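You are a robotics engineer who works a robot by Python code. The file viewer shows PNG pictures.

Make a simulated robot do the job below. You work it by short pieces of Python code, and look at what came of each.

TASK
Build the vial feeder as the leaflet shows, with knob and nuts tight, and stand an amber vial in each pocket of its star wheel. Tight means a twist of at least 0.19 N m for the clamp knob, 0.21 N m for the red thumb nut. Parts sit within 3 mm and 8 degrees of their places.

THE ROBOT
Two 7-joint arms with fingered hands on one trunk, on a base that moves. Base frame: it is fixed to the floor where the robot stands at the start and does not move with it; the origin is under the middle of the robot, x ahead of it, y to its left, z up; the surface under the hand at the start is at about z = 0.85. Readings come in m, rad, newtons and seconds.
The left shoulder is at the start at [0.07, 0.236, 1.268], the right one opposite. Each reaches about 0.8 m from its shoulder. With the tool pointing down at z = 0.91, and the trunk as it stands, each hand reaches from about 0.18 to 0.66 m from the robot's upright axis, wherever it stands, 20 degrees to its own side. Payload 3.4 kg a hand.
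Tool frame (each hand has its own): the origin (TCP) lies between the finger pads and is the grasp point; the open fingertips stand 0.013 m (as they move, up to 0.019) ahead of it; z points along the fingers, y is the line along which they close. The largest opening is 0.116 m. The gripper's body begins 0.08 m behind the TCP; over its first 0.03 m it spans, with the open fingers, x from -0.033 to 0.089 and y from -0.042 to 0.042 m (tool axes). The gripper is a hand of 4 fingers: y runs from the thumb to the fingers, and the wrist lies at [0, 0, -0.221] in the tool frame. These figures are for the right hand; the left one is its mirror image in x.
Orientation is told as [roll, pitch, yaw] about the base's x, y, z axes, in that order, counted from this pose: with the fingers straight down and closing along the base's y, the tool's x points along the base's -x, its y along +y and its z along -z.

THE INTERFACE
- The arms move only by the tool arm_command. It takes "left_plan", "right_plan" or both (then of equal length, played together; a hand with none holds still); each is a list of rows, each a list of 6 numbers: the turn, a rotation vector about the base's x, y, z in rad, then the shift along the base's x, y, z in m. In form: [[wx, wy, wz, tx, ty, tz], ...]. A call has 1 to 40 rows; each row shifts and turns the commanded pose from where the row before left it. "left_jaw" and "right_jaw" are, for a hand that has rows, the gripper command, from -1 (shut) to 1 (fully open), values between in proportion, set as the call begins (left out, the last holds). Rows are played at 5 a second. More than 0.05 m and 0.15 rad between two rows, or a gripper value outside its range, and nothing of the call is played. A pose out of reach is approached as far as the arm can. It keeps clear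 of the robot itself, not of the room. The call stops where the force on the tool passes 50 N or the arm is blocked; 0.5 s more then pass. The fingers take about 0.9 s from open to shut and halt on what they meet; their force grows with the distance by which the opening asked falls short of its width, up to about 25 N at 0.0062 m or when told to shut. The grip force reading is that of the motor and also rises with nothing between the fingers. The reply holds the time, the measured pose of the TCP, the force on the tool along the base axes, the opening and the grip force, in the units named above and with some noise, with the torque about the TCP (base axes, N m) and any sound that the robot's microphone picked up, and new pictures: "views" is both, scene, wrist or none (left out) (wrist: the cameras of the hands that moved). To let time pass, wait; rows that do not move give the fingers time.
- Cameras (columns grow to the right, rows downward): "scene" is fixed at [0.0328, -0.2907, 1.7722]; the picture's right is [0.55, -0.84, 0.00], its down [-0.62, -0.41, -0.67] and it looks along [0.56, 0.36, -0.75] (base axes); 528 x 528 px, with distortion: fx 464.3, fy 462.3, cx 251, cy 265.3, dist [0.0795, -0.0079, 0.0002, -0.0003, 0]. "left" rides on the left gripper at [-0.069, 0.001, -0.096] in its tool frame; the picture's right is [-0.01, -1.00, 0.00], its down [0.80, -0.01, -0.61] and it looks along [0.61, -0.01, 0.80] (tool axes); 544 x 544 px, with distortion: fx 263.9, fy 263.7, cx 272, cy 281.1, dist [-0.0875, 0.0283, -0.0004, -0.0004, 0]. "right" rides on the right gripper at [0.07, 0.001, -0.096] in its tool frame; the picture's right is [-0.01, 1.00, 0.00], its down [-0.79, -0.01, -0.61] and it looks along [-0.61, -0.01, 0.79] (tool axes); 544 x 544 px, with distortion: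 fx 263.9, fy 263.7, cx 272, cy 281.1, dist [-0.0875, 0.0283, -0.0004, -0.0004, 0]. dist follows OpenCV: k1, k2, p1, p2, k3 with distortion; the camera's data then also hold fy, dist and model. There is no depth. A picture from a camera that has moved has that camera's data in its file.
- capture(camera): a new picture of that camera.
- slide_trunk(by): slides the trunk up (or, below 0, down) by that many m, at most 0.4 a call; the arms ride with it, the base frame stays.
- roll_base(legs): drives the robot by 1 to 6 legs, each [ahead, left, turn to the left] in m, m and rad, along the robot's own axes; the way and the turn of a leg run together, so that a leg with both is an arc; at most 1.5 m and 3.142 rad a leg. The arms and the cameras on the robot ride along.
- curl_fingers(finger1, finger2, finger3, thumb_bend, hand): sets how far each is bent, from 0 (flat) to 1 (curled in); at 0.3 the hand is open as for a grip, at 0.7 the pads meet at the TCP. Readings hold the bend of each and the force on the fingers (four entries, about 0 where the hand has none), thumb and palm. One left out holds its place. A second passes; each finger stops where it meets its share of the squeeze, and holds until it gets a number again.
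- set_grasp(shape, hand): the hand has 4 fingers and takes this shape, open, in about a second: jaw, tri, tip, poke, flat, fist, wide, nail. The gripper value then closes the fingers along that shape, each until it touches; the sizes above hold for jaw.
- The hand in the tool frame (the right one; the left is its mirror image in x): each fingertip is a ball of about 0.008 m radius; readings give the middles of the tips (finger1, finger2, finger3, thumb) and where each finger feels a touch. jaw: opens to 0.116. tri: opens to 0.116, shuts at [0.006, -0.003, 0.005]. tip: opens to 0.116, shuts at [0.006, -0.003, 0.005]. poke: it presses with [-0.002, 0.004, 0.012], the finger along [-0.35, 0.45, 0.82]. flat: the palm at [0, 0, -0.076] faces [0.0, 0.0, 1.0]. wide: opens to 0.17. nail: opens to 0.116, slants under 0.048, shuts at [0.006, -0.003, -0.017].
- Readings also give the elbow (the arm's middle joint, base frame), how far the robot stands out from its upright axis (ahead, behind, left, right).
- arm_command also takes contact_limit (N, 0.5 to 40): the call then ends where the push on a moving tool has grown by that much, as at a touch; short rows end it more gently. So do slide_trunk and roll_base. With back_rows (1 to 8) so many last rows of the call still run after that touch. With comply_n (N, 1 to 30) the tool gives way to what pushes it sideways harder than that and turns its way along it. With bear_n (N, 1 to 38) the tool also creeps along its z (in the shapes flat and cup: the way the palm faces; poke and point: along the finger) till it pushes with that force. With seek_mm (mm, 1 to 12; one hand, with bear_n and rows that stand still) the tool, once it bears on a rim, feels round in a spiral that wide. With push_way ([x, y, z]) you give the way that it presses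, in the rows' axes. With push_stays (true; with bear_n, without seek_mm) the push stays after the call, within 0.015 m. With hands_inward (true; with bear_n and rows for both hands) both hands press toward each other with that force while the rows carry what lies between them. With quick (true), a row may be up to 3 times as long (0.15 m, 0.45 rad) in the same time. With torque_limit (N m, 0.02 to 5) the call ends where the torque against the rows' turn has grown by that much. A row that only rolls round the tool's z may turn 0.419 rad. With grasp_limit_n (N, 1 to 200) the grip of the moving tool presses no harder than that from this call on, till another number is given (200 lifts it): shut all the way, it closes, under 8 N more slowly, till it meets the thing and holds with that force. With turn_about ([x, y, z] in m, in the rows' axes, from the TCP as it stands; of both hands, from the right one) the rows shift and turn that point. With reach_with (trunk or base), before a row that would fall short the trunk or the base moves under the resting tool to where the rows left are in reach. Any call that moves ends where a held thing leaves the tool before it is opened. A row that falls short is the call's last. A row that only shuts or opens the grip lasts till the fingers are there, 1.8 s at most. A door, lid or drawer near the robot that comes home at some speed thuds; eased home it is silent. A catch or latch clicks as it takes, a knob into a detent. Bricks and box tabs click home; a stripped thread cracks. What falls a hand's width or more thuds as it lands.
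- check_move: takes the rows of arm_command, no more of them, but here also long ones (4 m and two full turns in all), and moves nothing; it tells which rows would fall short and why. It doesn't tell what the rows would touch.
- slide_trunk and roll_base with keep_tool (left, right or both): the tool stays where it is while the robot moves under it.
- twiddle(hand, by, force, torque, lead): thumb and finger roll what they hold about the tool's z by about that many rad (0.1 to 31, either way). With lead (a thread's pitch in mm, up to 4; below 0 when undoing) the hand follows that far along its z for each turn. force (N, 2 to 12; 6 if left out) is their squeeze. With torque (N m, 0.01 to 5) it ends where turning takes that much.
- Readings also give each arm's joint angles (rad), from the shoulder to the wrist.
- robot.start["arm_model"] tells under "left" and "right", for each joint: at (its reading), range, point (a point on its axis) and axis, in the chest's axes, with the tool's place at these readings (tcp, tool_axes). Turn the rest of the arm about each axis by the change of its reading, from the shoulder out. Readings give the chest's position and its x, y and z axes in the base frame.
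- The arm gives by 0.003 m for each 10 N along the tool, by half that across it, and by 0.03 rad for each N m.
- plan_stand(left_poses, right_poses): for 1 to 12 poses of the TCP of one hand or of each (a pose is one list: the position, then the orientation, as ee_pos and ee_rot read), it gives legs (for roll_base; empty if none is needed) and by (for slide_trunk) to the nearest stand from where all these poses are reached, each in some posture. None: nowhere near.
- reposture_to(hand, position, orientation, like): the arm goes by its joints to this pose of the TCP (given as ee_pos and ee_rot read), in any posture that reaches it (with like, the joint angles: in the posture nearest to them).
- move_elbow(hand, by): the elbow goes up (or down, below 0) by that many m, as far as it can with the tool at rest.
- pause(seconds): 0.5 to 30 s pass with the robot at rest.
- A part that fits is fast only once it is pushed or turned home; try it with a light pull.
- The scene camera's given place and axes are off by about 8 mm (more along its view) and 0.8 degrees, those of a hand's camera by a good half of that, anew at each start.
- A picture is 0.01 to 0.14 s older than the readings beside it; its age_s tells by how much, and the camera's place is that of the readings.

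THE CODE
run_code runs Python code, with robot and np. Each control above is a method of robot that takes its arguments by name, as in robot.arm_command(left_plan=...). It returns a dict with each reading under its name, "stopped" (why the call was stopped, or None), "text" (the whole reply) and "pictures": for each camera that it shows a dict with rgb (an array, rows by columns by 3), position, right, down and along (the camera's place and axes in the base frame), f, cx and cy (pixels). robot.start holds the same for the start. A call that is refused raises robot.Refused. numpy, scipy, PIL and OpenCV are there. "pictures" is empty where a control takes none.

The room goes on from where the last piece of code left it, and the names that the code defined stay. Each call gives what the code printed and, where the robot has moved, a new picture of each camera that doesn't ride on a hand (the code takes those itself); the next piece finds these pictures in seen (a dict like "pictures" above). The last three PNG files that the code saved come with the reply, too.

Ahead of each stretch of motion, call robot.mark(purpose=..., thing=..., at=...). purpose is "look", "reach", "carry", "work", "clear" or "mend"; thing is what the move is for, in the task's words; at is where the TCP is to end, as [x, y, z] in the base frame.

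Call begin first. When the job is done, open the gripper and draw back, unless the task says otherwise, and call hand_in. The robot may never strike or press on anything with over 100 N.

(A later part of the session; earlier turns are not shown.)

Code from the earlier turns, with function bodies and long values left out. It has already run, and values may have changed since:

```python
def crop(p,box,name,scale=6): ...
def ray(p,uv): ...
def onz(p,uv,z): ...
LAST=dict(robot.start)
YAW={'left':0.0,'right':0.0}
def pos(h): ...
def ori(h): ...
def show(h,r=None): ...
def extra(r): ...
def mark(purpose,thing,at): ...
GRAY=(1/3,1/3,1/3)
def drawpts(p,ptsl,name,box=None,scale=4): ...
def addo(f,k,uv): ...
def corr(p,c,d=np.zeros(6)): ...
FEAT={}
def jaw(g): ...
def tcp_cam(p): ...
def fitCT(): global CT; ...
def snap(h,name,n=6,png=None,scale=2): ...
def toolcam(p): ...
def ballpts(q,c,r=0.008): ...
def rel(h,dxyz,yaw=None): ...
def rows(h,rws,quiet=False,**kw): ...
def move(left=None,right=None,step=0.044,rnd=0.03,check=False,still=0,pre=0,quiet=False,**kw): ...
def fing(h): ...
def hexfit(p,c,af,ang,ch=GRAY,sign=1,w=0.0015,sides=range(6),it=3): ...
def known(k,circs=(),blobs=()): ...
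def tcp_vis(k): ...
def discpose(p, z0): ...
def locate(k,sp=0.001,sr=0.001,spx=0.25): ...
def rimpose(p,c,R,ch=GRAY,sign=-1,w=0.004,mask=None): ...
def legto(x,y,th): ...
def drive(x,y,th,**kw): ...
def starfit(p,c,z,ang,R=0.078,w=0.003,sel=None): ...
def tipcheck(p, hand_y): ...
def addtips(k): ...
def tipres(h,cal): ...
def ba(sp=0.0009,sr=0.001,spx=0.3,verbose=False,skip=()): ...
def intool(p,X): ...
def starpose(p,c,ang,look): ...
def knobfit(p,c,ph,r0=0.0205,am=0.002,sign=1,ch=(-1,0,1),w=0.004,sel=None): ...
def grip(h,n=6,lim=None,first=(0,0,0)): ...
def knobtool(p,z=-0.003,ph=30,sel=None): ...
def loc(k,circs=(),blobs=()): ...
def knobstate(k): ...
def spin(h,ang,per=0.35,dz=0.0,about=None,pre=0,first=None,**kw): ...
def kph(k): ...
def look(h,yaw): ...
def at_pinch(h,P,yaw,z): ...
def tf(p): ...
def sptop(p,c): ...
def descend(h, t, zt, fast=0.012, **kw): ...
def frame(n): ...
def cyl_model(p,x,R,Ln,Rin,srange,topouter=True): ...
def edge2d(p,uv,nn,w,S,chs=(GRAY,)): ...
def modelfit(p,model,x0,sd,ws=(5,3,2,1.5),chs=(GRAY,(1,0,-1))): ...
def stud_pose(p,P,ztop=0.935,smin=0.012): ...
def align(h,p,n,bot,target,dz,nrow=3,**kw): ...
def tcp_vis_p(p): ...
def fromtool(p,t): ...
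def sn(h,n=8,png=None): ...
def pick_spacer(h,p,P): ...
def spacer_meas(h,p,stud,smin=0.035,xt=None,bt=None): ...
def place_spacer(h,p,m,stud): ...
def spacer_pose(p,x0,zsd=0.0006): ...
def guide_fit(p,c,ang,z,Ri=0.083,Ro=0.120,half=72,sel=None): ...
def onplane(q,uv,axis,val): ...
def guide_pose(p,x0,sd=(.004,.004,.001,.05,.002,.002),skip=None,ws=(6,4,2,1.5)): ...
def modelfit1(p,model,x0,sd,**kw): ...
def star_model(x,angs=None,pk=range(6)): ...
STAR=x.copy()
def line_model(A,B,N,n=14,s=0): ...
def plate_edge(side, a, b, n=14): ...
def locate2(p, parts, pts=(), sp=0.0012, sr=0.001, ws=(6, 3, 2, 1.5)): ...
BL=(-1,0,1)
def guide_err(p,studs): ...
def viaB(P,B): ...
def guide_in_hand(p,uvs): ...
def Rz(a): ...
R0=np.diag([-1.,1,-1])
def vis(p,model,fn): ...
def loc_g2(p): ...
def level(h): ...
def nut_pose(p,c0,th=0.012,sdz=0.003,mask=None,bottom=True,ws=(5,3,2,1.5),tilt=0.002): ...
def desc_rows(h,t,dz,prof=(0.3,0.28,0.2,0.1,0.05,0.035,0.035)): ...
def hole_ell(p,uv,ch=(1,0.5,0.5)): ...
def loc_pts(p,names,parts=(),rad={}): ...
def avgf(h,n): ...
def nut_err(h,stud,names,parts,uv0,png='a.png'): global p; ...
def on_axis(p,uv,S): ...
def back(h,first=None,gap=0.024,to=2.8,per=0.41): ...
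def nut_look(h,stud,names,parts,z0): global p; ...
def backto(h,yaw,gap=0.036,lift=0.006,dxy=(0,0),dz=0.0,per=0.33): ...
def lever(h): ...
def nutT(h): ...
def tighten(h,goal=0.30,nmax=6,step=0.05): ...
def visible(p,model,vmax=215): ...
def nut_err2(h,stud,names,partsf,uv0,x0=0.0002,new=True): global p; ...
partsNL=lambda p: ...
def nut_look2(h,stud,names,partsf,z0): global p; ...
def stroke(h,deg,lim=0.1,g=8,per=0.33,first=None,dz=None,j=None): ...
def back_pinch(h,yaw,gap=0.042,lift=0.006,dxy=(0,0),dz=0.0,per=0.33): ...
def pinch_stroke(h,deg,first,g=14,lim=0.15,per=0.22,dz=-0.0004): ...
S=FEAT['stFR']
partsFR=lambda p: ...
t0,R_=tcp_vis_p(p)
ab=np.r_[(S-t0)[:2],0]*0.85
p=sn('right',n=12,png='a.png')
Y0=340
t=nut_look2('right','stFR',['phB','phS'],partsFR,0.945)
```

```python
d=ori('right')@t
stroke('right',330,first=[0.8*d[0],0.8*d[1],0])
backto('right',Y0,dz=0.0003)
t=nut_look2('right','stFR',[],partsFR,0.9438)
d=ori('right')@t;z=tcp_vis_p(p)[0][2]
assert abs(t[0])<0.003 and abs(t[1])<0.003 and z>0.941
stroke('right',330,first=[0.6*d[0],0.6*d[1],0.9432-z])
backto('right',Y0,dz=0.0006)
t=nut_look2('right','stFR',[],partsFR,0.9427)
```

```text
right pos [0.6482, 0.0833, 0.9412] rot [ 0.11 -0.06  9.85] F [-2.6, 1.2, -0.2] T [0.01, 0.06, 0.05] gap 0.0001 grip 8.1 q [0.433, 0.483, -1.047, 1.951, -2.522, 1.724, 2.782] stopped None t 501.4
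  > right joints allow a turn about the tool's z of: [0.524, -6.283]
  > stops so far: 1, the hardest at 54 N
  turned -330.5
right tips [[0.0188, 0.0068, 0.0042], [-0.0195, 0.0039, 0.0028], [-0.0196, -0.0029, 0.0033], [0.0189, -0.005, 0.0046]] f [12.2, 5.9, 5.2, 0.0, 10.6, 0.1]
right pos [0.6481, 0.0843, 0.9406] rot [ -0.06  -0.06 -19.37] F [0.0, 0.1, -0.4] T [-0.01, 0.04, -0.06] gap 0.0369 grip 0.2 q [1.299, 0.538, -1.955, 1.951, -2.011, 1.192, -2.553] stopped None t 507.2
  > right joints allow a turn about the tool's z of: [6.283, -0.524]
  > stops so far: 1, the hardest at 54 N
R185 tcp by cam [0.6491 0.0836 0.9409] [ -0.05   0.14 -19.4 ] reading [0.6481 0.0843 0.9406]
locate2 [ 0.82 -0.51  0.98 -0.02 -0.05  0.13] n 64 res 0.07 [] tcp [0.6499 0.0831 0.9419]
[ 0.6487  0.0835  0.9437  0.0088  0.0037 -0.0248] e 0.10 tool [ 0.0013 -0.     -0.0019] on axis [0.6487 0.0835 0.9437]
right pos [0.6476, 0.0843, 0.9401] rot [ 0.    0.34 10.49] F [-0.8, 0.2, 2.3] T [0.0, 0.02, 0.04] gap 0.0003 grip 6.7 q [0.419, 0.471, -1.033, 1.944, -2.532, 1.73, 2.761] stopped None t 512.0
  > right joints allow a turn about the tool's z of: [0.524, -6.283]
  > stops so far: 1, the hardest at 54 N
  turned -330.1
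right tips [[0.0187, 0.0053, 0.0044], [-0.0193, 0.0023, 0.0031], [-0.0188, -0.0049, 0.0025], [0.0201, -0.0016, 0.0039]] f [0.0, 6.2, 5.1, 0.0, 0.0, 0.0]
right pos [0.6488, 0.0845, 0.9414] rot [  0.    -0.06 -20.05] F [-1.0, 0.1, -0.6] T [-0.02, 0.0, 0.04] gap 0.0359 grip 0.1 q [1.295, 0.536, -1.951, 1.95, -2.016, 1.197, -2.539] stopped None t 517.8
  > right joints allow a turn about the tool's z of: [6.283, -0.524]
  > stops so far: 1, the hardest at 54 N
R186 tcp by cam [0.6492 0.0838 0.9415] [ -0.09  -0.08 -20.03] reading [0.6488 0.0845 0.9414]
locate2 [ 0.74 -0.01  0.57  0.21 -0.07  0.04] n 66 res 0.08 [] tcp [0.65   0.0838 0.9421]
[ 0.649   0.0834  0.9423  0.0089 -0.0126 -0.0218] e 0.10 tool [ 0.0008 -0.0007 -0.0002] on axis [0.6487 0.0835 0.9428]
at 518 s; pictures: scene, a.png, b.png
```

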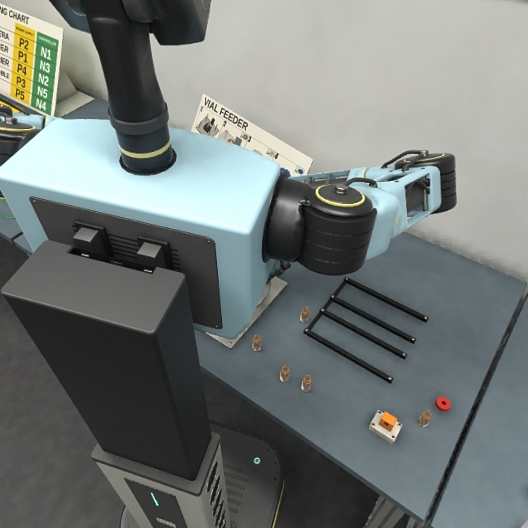

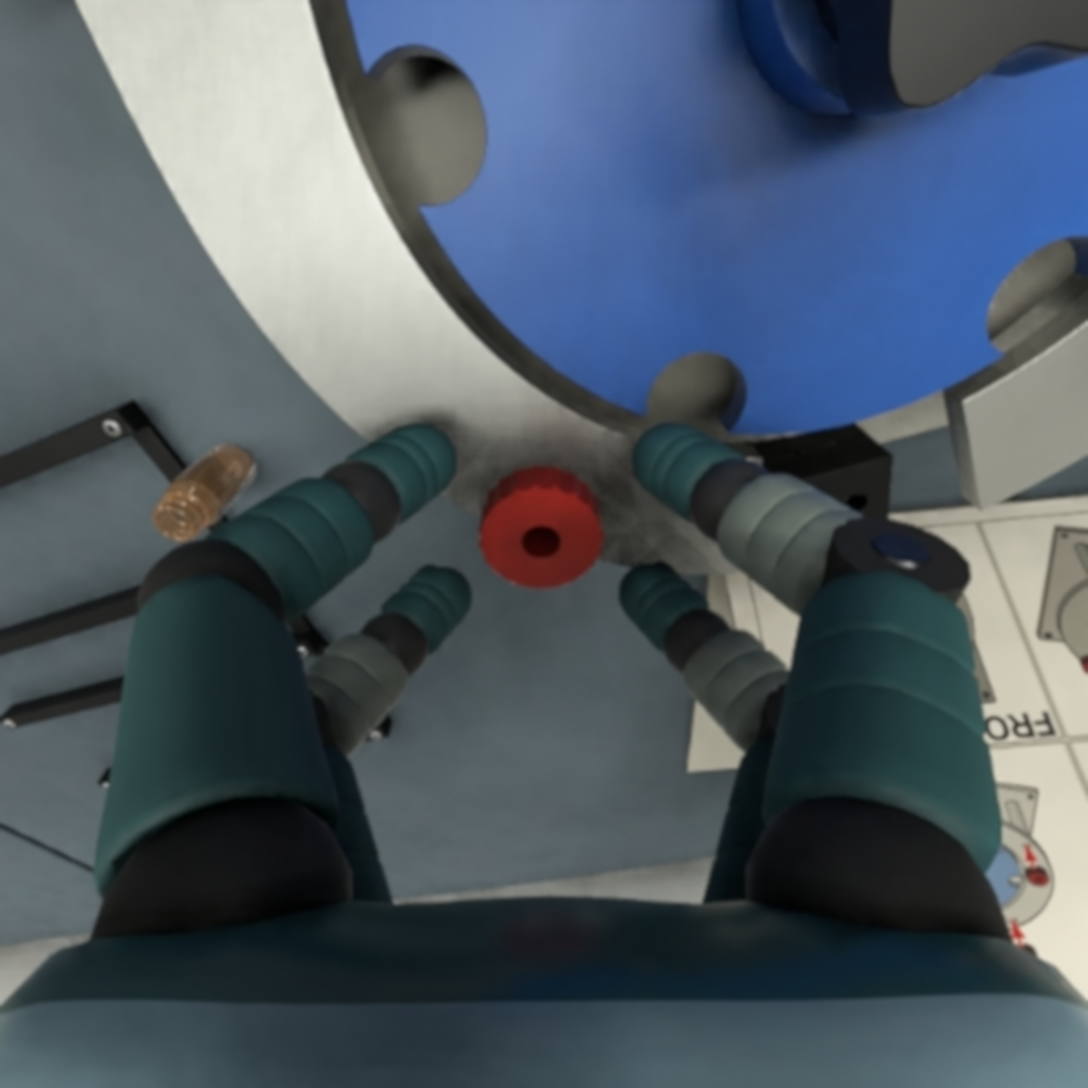

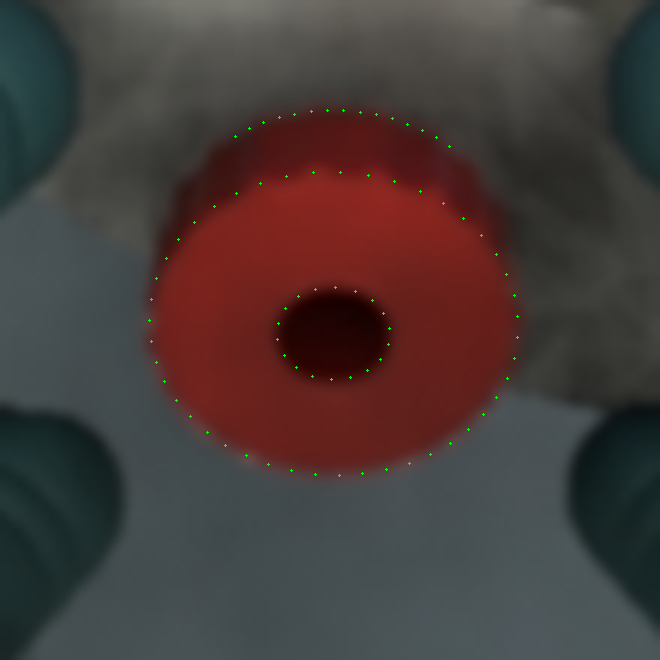

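```python
d=ori('right')@t
stroke('right',330,first=[0.6*d[0],0.6*d[1],0.0008],dz=-0.0006)
back_pinch('right',Y0,dz=0.0012)
p=sn('right',n=12,png='a.png');E,U=loc_pts(p,[],partsFR(p))
a=nut_pose(p,np.r_[S[:2],0.9415],th=0.0088,sdz=0.002,tilt=0.02);t=intool(p,a['x'][:3]);print(a['x'],a['e'],t);drawpts(p,[a['M']],'b.png',box=(212,170,332,290),scale=6);fing('right')
```

```text
right pos [0.648, 0.0851, 0.9411] rot [-0.06  0.    9.74] F [-2.2, 2.3, -0.7] T [0.01, 0.04, -0.01] gap 0.0 grip 7.7 q [0.419, 0.473, -1.035, 1.953, -2.538, 1.735, 2.779] stopped None t 522.6
  > right joints allow a turn about the tool's z of: [0.524, -6.283]
  > stops so far: 1, the hardest at 54 N
  turned -330.2
right tips [[0.0184, 0.0025, 0.004], [-0.0194, 0.0034, 0.0037], [-0.0194, -0.0043, 0.0027], [0.0193, -0.0033, 0.0027]] f [9.9, 7.7, 6.6, 0.1, 6.6, 0.0]
right pos [0.6664, 0.078, 0.943] rot [  0.     0.11 -19.71] F [0.0, -0.1, -0.7] T [0.0, -0.02, 0.0] gap 0.0414 grip 0.0 q [1.307, 0.567, -1.943, 1.925, -1.986, 1.187, -2.609] stopped None t 529.1
  > right joints allow a turn about the tool's z of: [6.283, -0.524]
  > stops so far: 1, the hardest at 54 N
R187 tcp by cam [0.6669 0.0766 0.9425] [ -0.12   0.17 -19.74] reading [0.6664 0.078  0.943 ]
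locate2 [-0.23  1.01  1.7   0.1  -0.01 -0.06] n 54 res 0.05 [] tcp [0.6667 0.0776 0.9442]
[ 0.6486  0.0835  0.942   0.0077 -0.0008 -0.0156] 0.10210729330467251 [ 0.019  -0.0006  0.0023]
right tips [[0.0193, 0.0291, 0.0055], [-0.0193, 0.0292, 0.0063], [-0.0195, -0.0292, 0.005], [0.0174, -0.029, 0.0058]] f [0.1, 0.0, 0.0, 0.1, 0.0, 0.1]
at 529 s; pictures: scene, a.png, b.png
```

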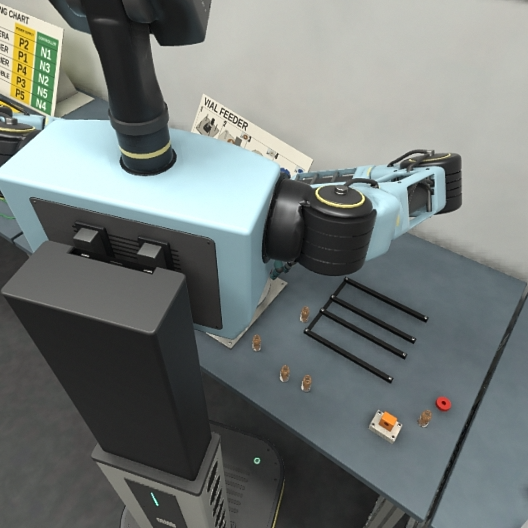

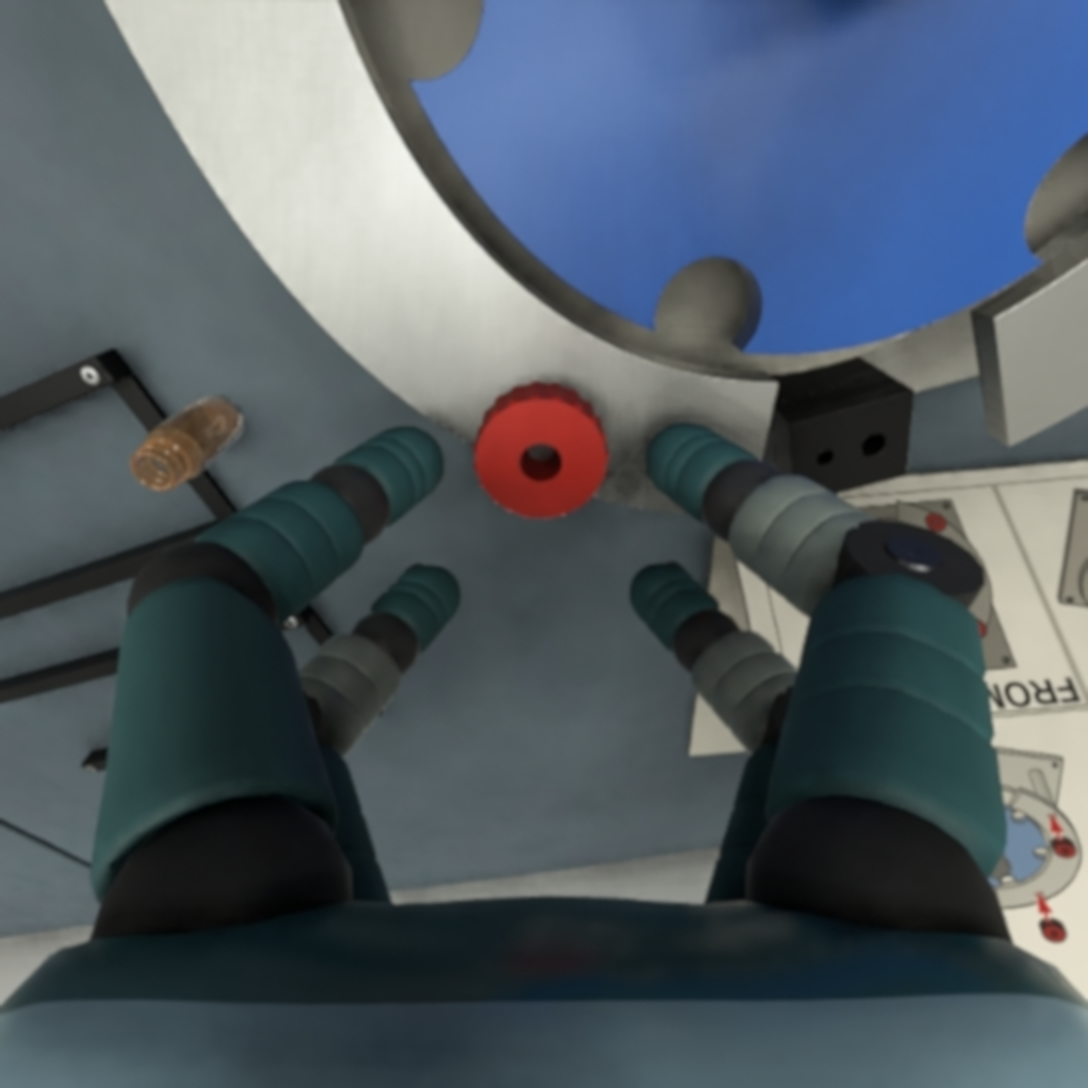

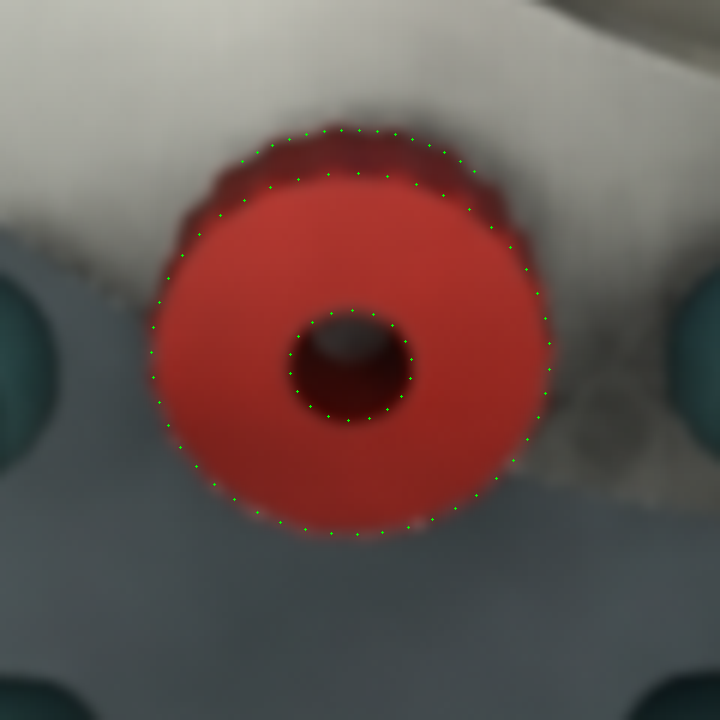

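```python
d=ori('right')@np.array([0,-0.0005,0])
r=pinch_stroke('right',279,[d[0],d[1],-0.0016],per=0.148)
p1=sn('right',n=8);crop(p1,(212,170,332,290),'a.png',6)
```

```text
right pos [0.6583, 0.1025, 0.9405] rot [ 0.11 -0.17 61.36] F [1.9, 4.4, 0.0] T [0.08, -0.01, 0.05] gap 0.0172 grip 14.1 q [0.578, 0.471, -1.175, 1.878, -2.431, 1.658, 1.957] stopped None t 537.8
  > right joints allow a turn about the tool's z of: [1.396, -5.411]
  > stops so far: 1, the hardest at 54 N
  turned -278.9
right tips [[0.0186, 0.0191, 0.0043], [-0.0187, 0.0063, 0.0039], [-0.0187, -0.0053, 0.0043], [0.0181, -0.0189, 0.0035]] f [11.8, 0.0, 0.0, 0.0, 12.3, 0.0]
Tnut 0.058
R188 tcp by cam [0.6587 0.1022 0.9398] [ 0.07 -0.07 61.31] reading [0.6583 0.1025 0.9405]
at 538 s; pictures: scene, a.png
```

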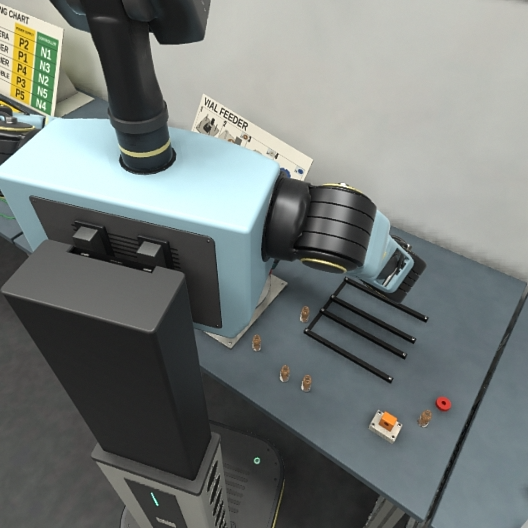

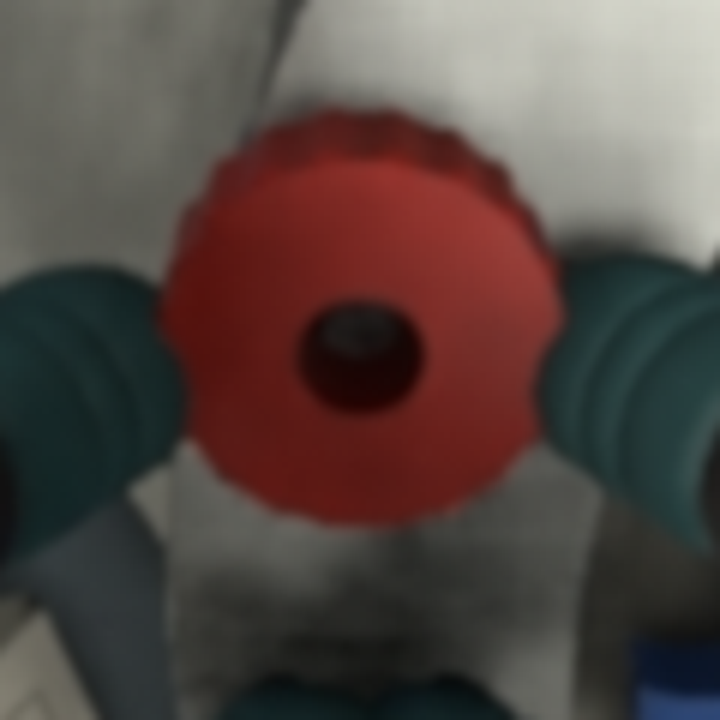

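```python
L=look('right',YAW['right'])
r=rows('right',[[-0.0008*L[0],-0.0008*L[1],0.0004],[0,0,0]],jaw=-1,grasp_limit_n=24,quiet=True);print(nutT('right'),LAST['right_grip_force'],LAST['right_ft_force'])
tighten('right',goal=0.30,nmax=6,step=0.12)
p2=sn('right',n=8);crop(p2,(212,170,332,290),'b.png',6);fing('right');print(LAST['right_joint angles'])
```

```text
0.021258364071231224 24.2 [3.0, 6.7, -0.1]
Tnut 0.049 T [0.11, -0.02, 0.06] F [4.2, 4.9, 0.8] yaw 54.55 grip 24.2 [20.9, 0.0, 0.0, 0.0, 21.6, 0.0] None
Tnut -0.003 T [0.13, -0.02, -0.03] F [4.5, 7.1, -0.3] yaw 47.78 grip 24.1 [22.6, 0.1, 0.1, 0.0, 21.1, 0.1] None
Tnut 0.002 T [0.12, -0.06, -0.04] F [5.7, 7.8, -1.1] yaw 40.51 grip 24.2 [23.3, 0.0, 0.1, 0.0, 20.9, 0.0] None
Tnut 0.014 T [0.08, -0.06, -0.01] F [5.8, 5.4, 0.5] yaw 33.80 grip 24.4 [22.1, 0.0, 0.0, 0.1, 21.0, 0.1] None
Tnut 0.024 T [0.05, -0.05, -0.05] F [5.8, 7.3, -0.1] yaw 26.87 grip 23.8 [22.8, 0.0, 0.0, 0.0, 20.7, 0.0] None
Tnut 0.005 T [0.06, -0.06, -0.05] F [6.7, 5.5, 0.0] yaw 20.00 grip 24.1 [23.1, 0.1, 0.0, 0.1, 20.5, 0.0] None
R189 tcp by cam [0.6696 0.0903 0.9408] [ 0.1   0.03 20.06] reading [0.6684 0.0903 0.9414]
right tips [[0.0186, 0.0191, 0.0043], [-0.0187, 0.0054, 0.0021], [-0.0192, -0.0037, 0.0034], [0.0182, -0.0173, 0.0025]] f [23.1, 0.1, 0.0, 0.1, 20.5, 0.0]
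[0.445, 0.449, -1.012, 1.887, -2.525, 1.721, 2.555]
at 544 s; pictures: scene, b.png
```

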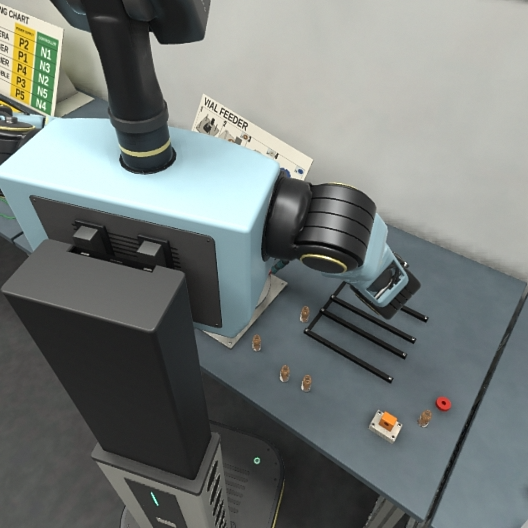

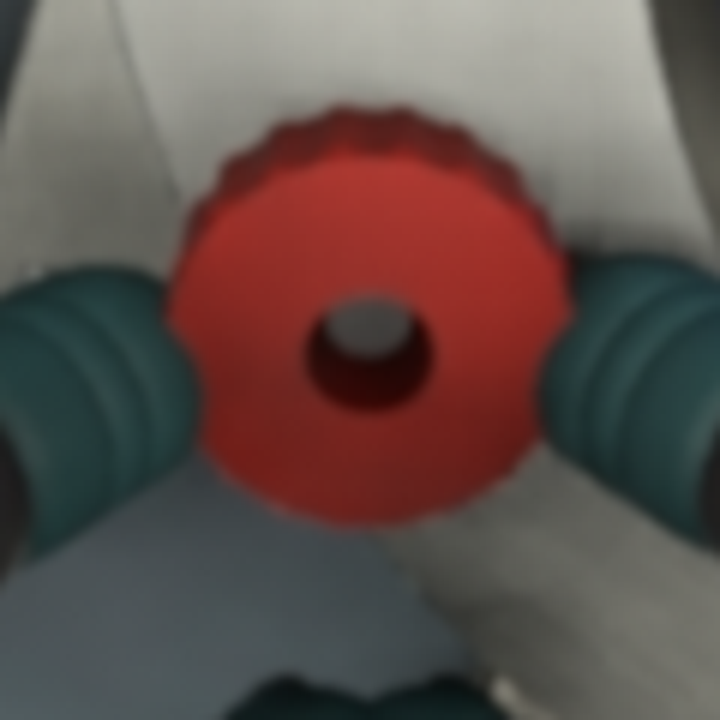

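```python
YAW['right']=np.degrees(LAST['right_ee_rot'][2])
def back_about(h,deg,ab,gap=0.042,lift=0.006,dz=0.0,dxy=(0,0)):
    ang=np.radians(deg);n=int(np.ceil(ang/0.148));y0=YAW[h]
    zs=np.zeros(n);zs[-2:]=[-lift*0.6,-lift*0.4+dz]
    rws=[[0]*6,[0,0,0,dxy[0],dxy[1],lift]]+[[0,0,ang/n,0,0,z] for z in zs]+[[0]*6]
    r=rows(h,rws,quiet=True,jaw=jaw(gap),turn_about=[float(a) for a in ab])
    y=np.degrees(LAST[h+'_ee_rot'][2]);YAW[h]=y+360*round((y0+deg-y)/360);show(h);extra(r)
    if r['stopped']: raise RuntimeError('stopped in back swing')
back_about('right',170,lever('right'),dz=0.0008)
p=sn('right',n=12,png='a.png');E,U=loc_pts(p,['scFR'],[(visible(p,star_model(STAR,None,pk=[3,4,5]),330),BL),(plate_edge('F',-0.10,-0.04),GRAY),(plate_edge('R',0.07,0.11),GRAY)])
a=nut_pose(p,np.r_[S[:2],0.9405],th=0.0088,sdz=0.002,tilt=0.02);t=intool(p,a['x'][:3]);print(a['x'],a['e'],t);drawpts(p,[a['M'],E,U],'b.png',scale=2);fing('right')
```

```text
right pos [0.6277, 0.0787, 0.943] rot [   0.17   -0.06 -169.54] F [0.5, 0.7, -0.3] T [0.01, 0.01, -0.02] gap 0.0419 grip 0.0 q [0.965, 0.609, -1.644, 2.019, -2.21, 1.428, 0.0] stopped None t 551.6
  > right joints allow a turn about the tool's z of: [3.491, -3.316]
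  > stops so far: 1, the hardest at 54 N
R190 tcp by cam [0.6281 0.0777 0.9434] [   0.13    0.17 -169.41] reading [0.6277 0.0787 0.943 ]
locate2 [  0.34   2.06   0.6  -11.73  -0.34  -1.79] n 64 res 0.20 [-0.8 -0.2] tcp [0.6284 0.0788 0.9442]
[ 0.6485  0.0838  0.9412  0.0082 -0.0157  0.0194] 0.11002561472092645 [ 0.0207 -0.0014  0.003 ]
right tips [[0.0194, 0.0288, 0.004], [-0.0189, 0.0291, 0.005], [-0.0191, -0.0288, 0.0048], [0.0179, -0.0291, 0.0048]] f [0.0, 0.0, 0.0, 0.1, 0.0, 0.0]
at 552 s; pictures: scene, a.png, b.png
```

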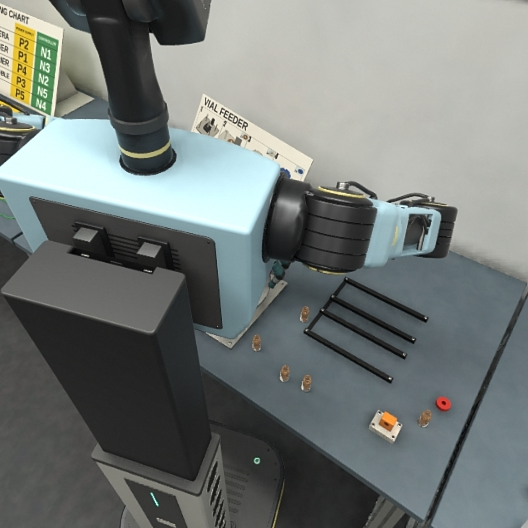

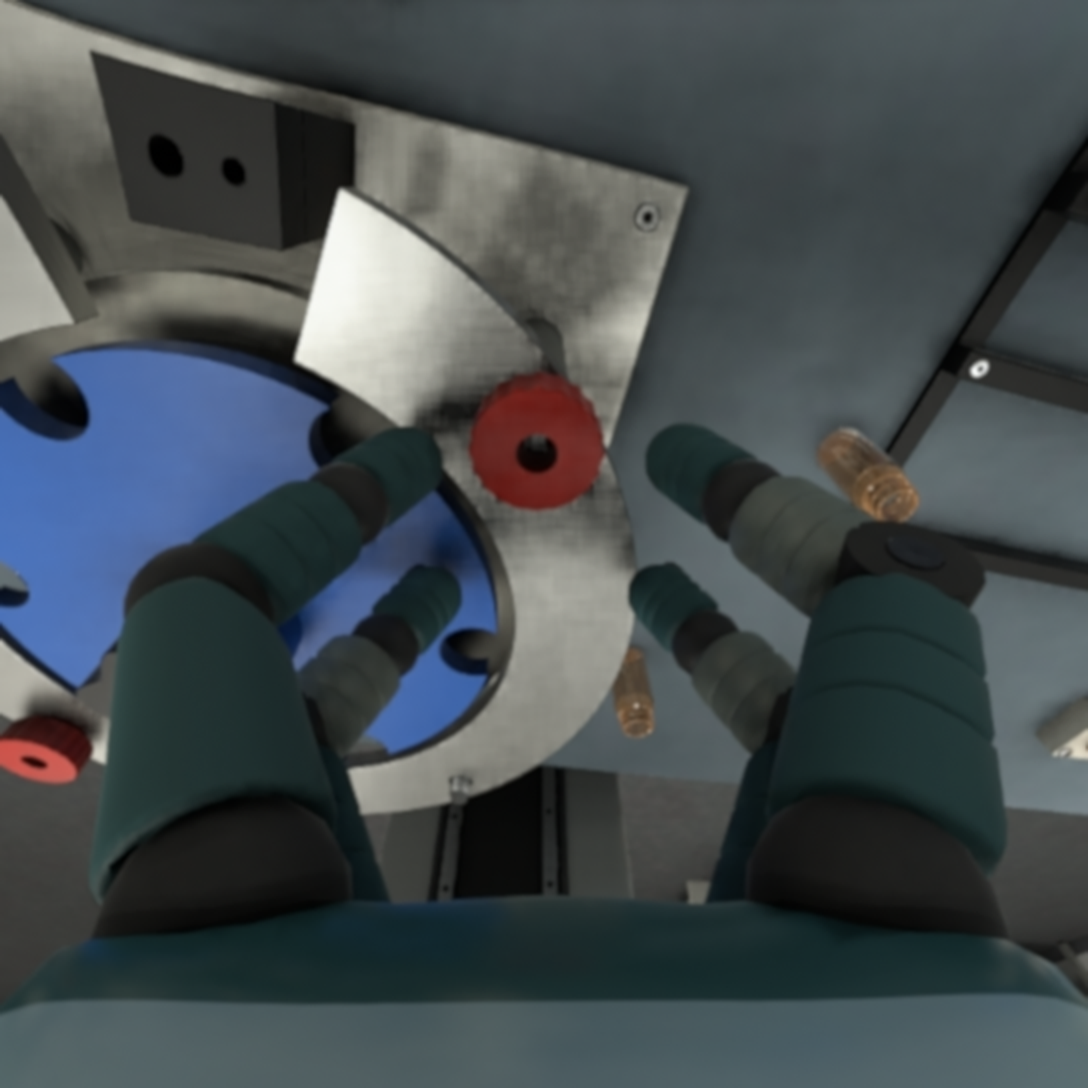

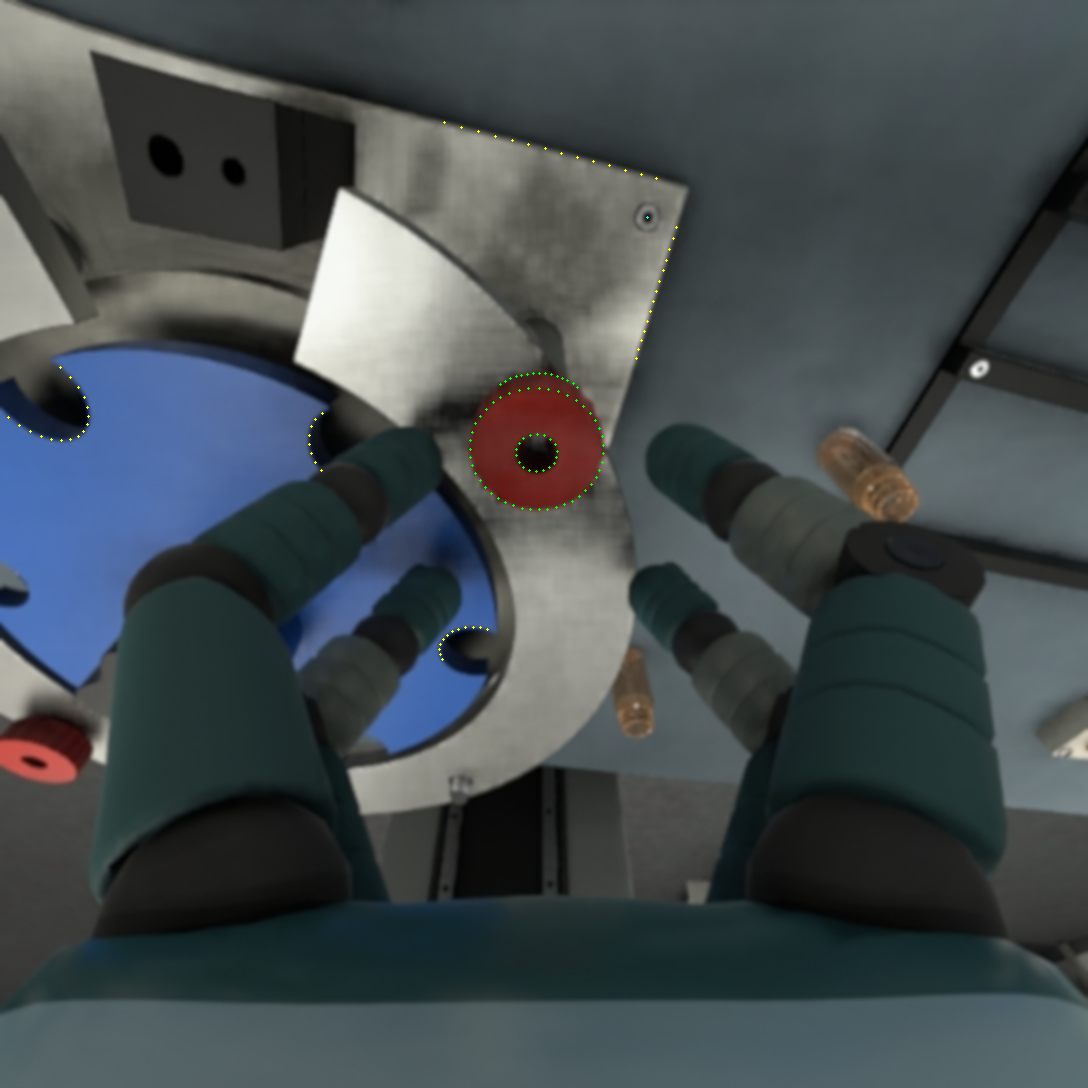

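```python
d=ori('right')@np.array([0.0021,-0.0013,0])
r=pinch_stroke('right',170,[d[0],d[1],-0.0018],per=0.148,dz=-0.0002)
p1=sn('right',n=8);crop(p1,(212,170,332,290),'a.png',6)
```

```text
right pos [0.6439, 0.1013, 0.9401] rot [  0.11   0.34 110.07] F [-0.8, -1.4, 2.4] T [-0.03, 0.02, 0.15] gap 0.0152 grip 14.0 q [0.745, 0.515, -1.384, 1.909, -2.32, 1.569, 1.253] stopped stopped in row 18 (right hand): the torque grew by the amount asked; the commanded pose is now the measured one t 555.9
  > right joints allow a turn about the tool's z of: [2.094, -4.538]
  > stops so far: 1, the hardest at 54 N
  > stopped in row 18 (right hand): the torque grew by the amount asked; the commanded pose is now the measured one
  turned -80.4
right tips [[0.0193, 0.0197, 0.004], [-0.0189, 0.0042, 0.0039], [-0.019, -0.0053, 0.0036], [0.0169, -0.0182, 0.0033]] f [14.9, 0.0, 0.1, 0.1, 13.6, 0.0]
Tnut 0.173
R191 tcp by cam [0.6446 0.1009 0.9393] [  0.09   0.24 109.89] reading [0.6439 0.1013 0.9401]
at 556 s; pictures: scene, a.png
```

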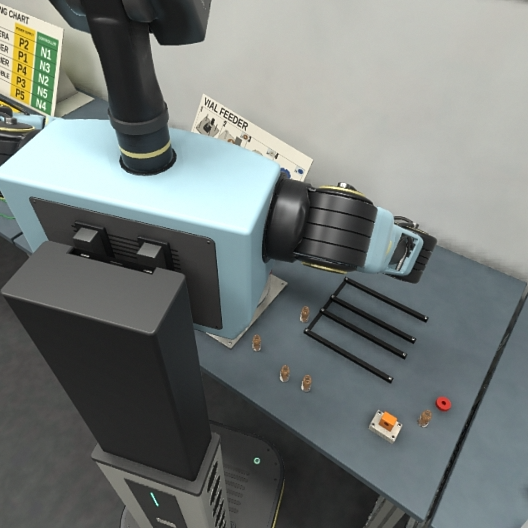

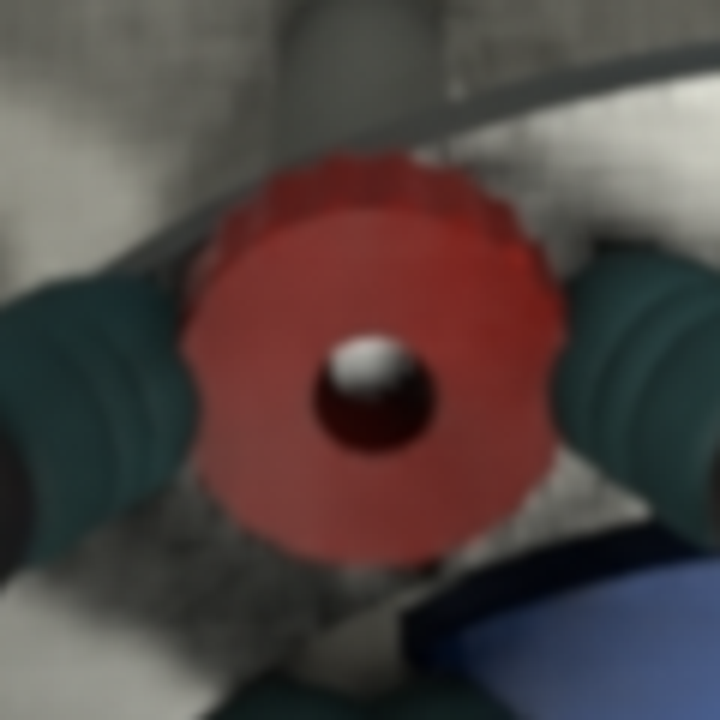

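```python
r=rows('right',[[0,0,0.0007],[0,0,0]],jaw=-1,grasp_limit_n=24,quiet=True);print(nutT('right'),LAST['right_grip_force'],LAST['right_ft_force'])
tighten('right',goal=0.31,nmax=5,step=0.1)
p2=sn('right',n=8);crop(p2,(212,170,332,290),'b.png',6);fing('right')
```

```text
0.1897999537084845 24.0 [-1.0, -0.3, -0.4]
Tnut 0.268 T [0.08, 0.05, 0.24] F [-1.1, -1.6, -3.6] yaw 104.74 grip 24.2 [23.9, 0.0, 0.0, 0.0, 22.8, 0.0] None
Tnut 0.286 T [0.08, 0.02, 0.26] F [-1.2, -1.1, -2.1] yaw 98.78 grip 24.0 [24.7, 0.0, 0.0, 0.0, 22.5, 0.0] None
Tnut 0.326 T [0.06, 0.07, 0.28] F [-2.3, -2.2, -0.7] yaw 93.33 grip 23.7 [25.7, 0.1, 0.0, 0.0, 23.0, 0.0] None
R192 tcp by cam [0.6479 0.102  0.9418] [ 0.38 -0.03 93.34] reading [0.6478 0.1015 0.9419]
right tips [[0.0193, 0.0192, 0.0038], [-0.0195, 0.0048, 0.0024], [-0.0199, -0.0053, 0.0028], [0.0169, -0.0182, 0.0033]] f [25.7, 0.1, 0.0, 0.0, 23.0, 0.0]
at 560 s; pictures: scene, b.png
```

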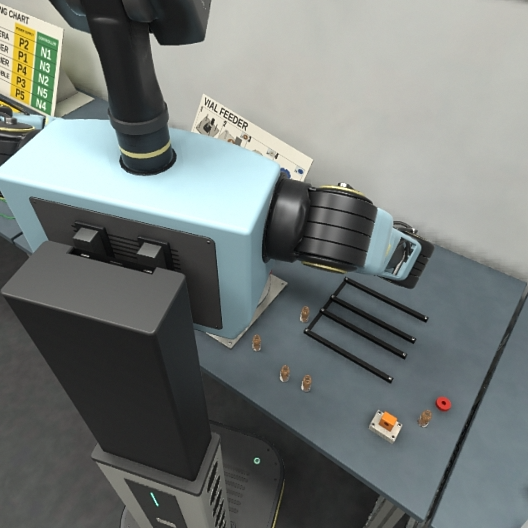

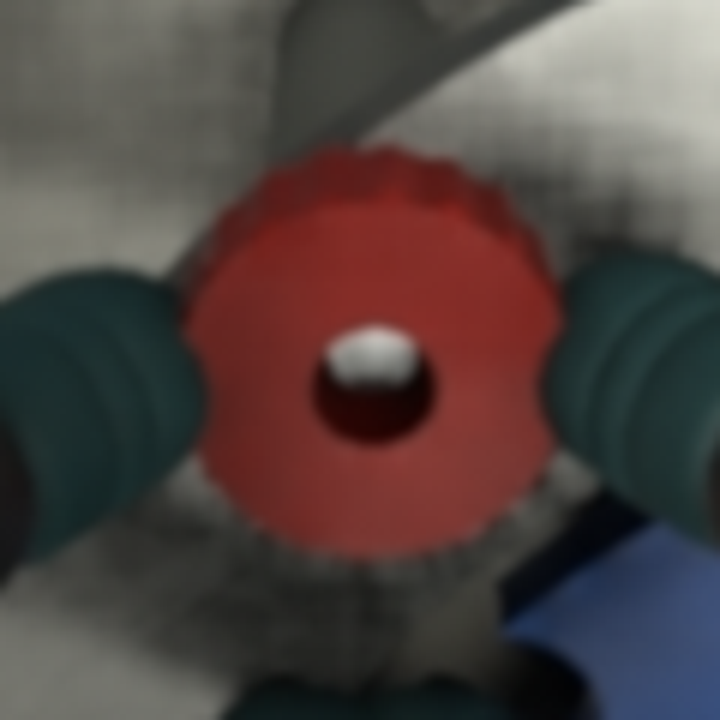

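```python
YAW['right']=np.degrees(LAST['right_ee_rot'][2])
mark('clear','red thumb nut',list(pos('right')+[0,0,0.03]))
rows('right',[[0,0,0],[0,0,0.002],[0,0,0.012]],jaw=jaw(0.040),quiet=True)
N3=np.array([0.596,-0.388,0.8645]);mark('reach','red thumb nut',[N3[0],N3[1],0.864])
P=pos('right')
move(right=[[P[0],P[1]-0.01,0.982,97],[0.65,-0.15,0.98,135],[N3[0]+0.005,N3[1]+0.01,0.96,170],[N3[0],N3[1],0.905,172]],right_jaw=jaw(0.034),still=1)
p=sn('right',png='a.png')
```

```text
right pos [0.5961, -0.3904, 0.9031] rot [ -0.11   0.34 171.77] F [0.7, 0.5, 0.4] T [0.0, 0.04, 0.02] gap 0.0339 grip 0.1 q [0.384, 1.857, -1.593, 1.922, -1.751, 0.358, -0.967] stopped None t 565.8
  > right joints allow a turn about the tool's z of: [4.014, -2.094]
  > stops so far: 1, the hardest at 54 N
R193 tcp by cam [ 0.5955 -0.3893  0.9039] [ -0.31   0.39 171.76] reading [ 0.5961 -0.3904  0.9031]
at 566 s; pictures: scene, a.png
```

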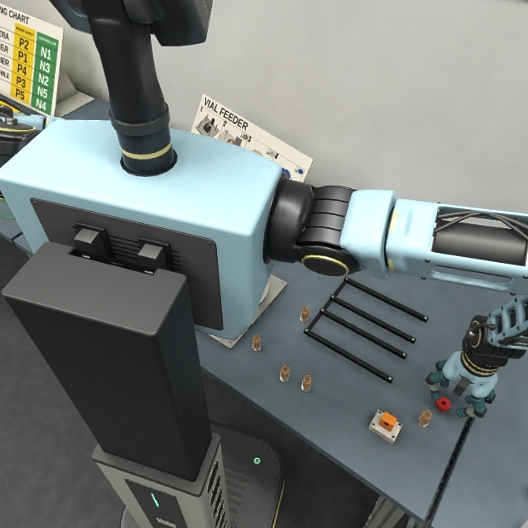

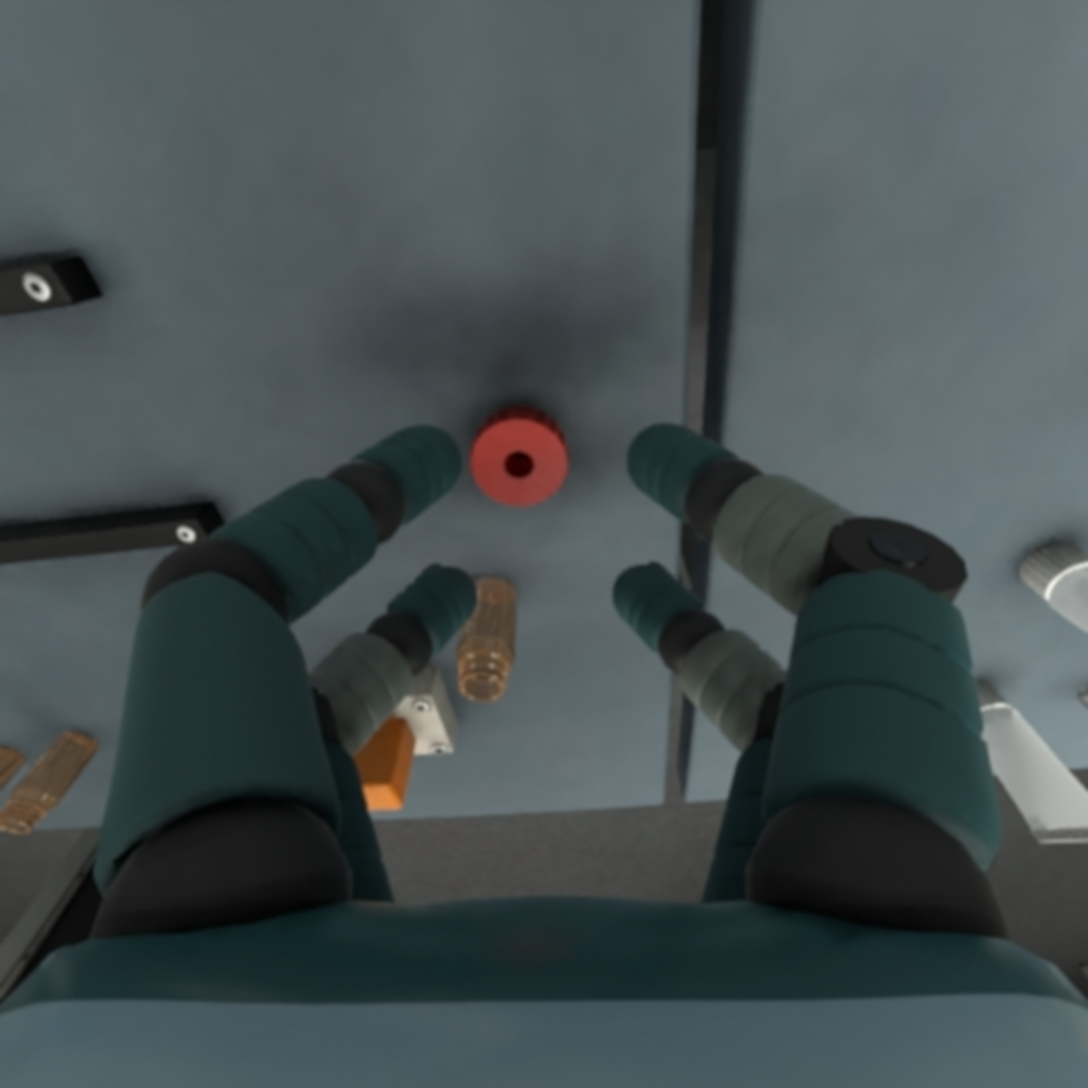

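```python
a=nut_pose(p,onz(p,(259.5,232),0.8645),th=0.0092,sdz=0.001);t=intool(p,a['x'][:3]);print(a['x'],a['e'],t)
r=rows('right',desc_rows('right',[t[0]*0.9,t[1]*0.9],t[2]+0.0008),contact_limit=2);fing('right')
pr=sn('right');a=nut_pose(pr,onz(pr,(272,273),0.8645),th=0.0092,sdz=0.003);t=intool(pr,a['x'][:3]);print(a['x'],a['e'],t);drawpts(pr,[a['M']],'a.png',box=(190,200,350,340),scale=5)
```

```text
[ 0.5971 -0.3823  0.8659  0.0083 -0.0003  0.    ] 0.08053549260633577 [ 0.0004 -0.0069  0.038 ]
right pos [0.5975, -0.3811, 0.8652] rot [ -0.29   0.34 171.89] F [-0.1, 0.7, 0.5] T [-0.04, 0.01, -0.01] gap 0.0339 grip 0.0 q [0.37, 1.719, -1.616, 1.819, -1.873, 0.332, -0.84] stopped None t 568.3
  > right joints allow a turn about the tool's z of: [3.84, -2.094]
  > stops so far: 1, the hardest at 54 N
right tips [[0.0188, 0.0253, 0.0043], [-0.0185, 0.0244, 0.0053], [-0.0192, -0.0252, 0.0052], [0.019, -0.024, 0.0047]] f [0.0, 0.0, 0.1, 0.0, 0.0, 0.0]
R194 tcp by cam [ 0.5977 -0.3818  0.8645] [ -0.31   0.39 171.78] reading [ 0.5975 -0.3811  0.8652]
[ 0.5981 -0.3825  0.8648  0.0088 -0.0008  0.0001] 0.09585727256475486 [ 0.0004  0.0006 -0.0003]
at 568 s; pictures: scene, a.png
```

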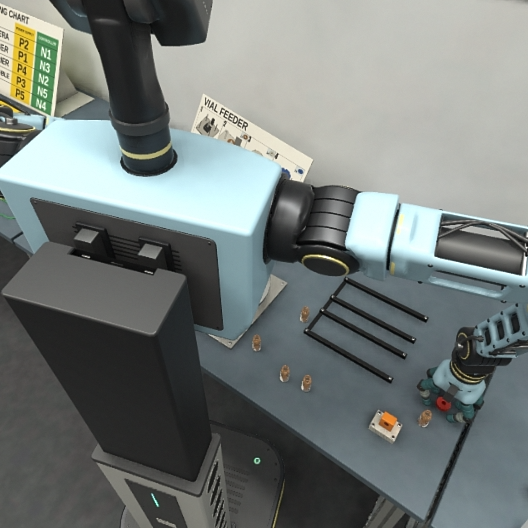

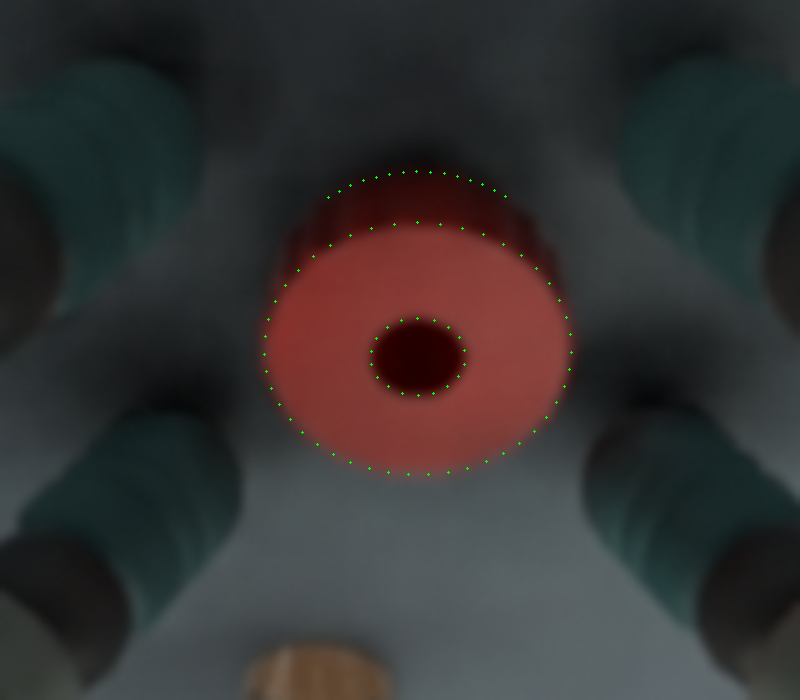

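```python
r=rows('right',[[0,0,0]]*4,jaw=jaw(0.001),grasp_limit_n=8);fing('right')
S=FEAT['stNR'];mark('carry','red thumb nut',[S[0],S[1],0.945])
r=rows('right',[[0,0,0.003],[0,0,0.007]]);fing('right')
p=sn('right');crop(p,(190,200,350,340),'a.png',6);u,ax,an=hole_ell(p,(273,274),(1,0,0));print(u,ax,an)
q=toolcam(p);dd=ray(q,u);o=q['position'];nt=o+dd*(-0.0002-o[0])/dd[0];print(nt)
T=S-Rz(355)@R0@nt
wps=[[0.605,-0.37,0.945,180],[0.625,-0.15,0.968,245],[0.555,0.03,0.97,325],[T[0],T[1],0.968,355],[T[0],T[1],0.952,355]]
rc=move(right=wps,rnd=0.025,check=True)
```

```text
right pos [0.5978, -0.3811, 0.8652] rot [ -0.17   0.34 171.89] F [1.0, -0.9, 0.2] T [0.0, 0.02, 0.0] gap 0.0003 grip 7.9 q [0.37, 1.719, -1.616, 1.819, -1.873, 0.332, -0.84] stopped None t 570.3
  > right joints allow a turn about the tool's z of: [3.84, -2.094]
  > stops so far: 1, the hardest at 54 N
right tips [[0.0188, 0.007, 0.0034], [-0.0186, 0.0063, 0.0048], [-0.0194, -0.0039, 0.0042], [0.0188, -0.004, 0.0038]] f [0.0, 0.0, 0.0, 0.1, 0.1, 0.0]
right pos [0.598, -0.382, 0.874] rot [ -0.29   0.4  171.89] F [0.5, 0.1, 0.0] T [-0.01, 0.01, -0.01] gap 0.0003 grip 8.2 q [0.372, 1.752, -1.606, 1.85, -1.857, 0.342, -0.855] stopped None t 571.4
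  > right joints allow a turn about the tool's z of: [3.84, -2.094]
  > stops so far: 1, the hardest at 54 N
right tips [[0.0188, 0.007, 0.0034], [-0.0186, 0.0063, 0.0048], [-0.0194, -0.0039, 0.0042], [0.0193, -0.0049, 0.0037]] f [0.0, 0.1, 0.0, 0.0, 0.0, 0.0]
R195 tcp by cam [ 0.5984 -0.3824  0.8739] [ -0.27   0.48 171.86] reading [ 0.598 -0.382  0.874]
[274.7034 271.9452] [9.2733 7.4518] 87.36627960205078
[-0.0002  0.0014 -0.0002]
28 rows: every row is in reach
right fingertips at the last pose, as now bent (base frame): [[0.476, 0.096, 0.948], [0.514, 0.093, 0.947], [0.513, 0.082, 0.948], [0.475, 0.084, 0.948]]
at 571 s; pictures: scene, a.png
```

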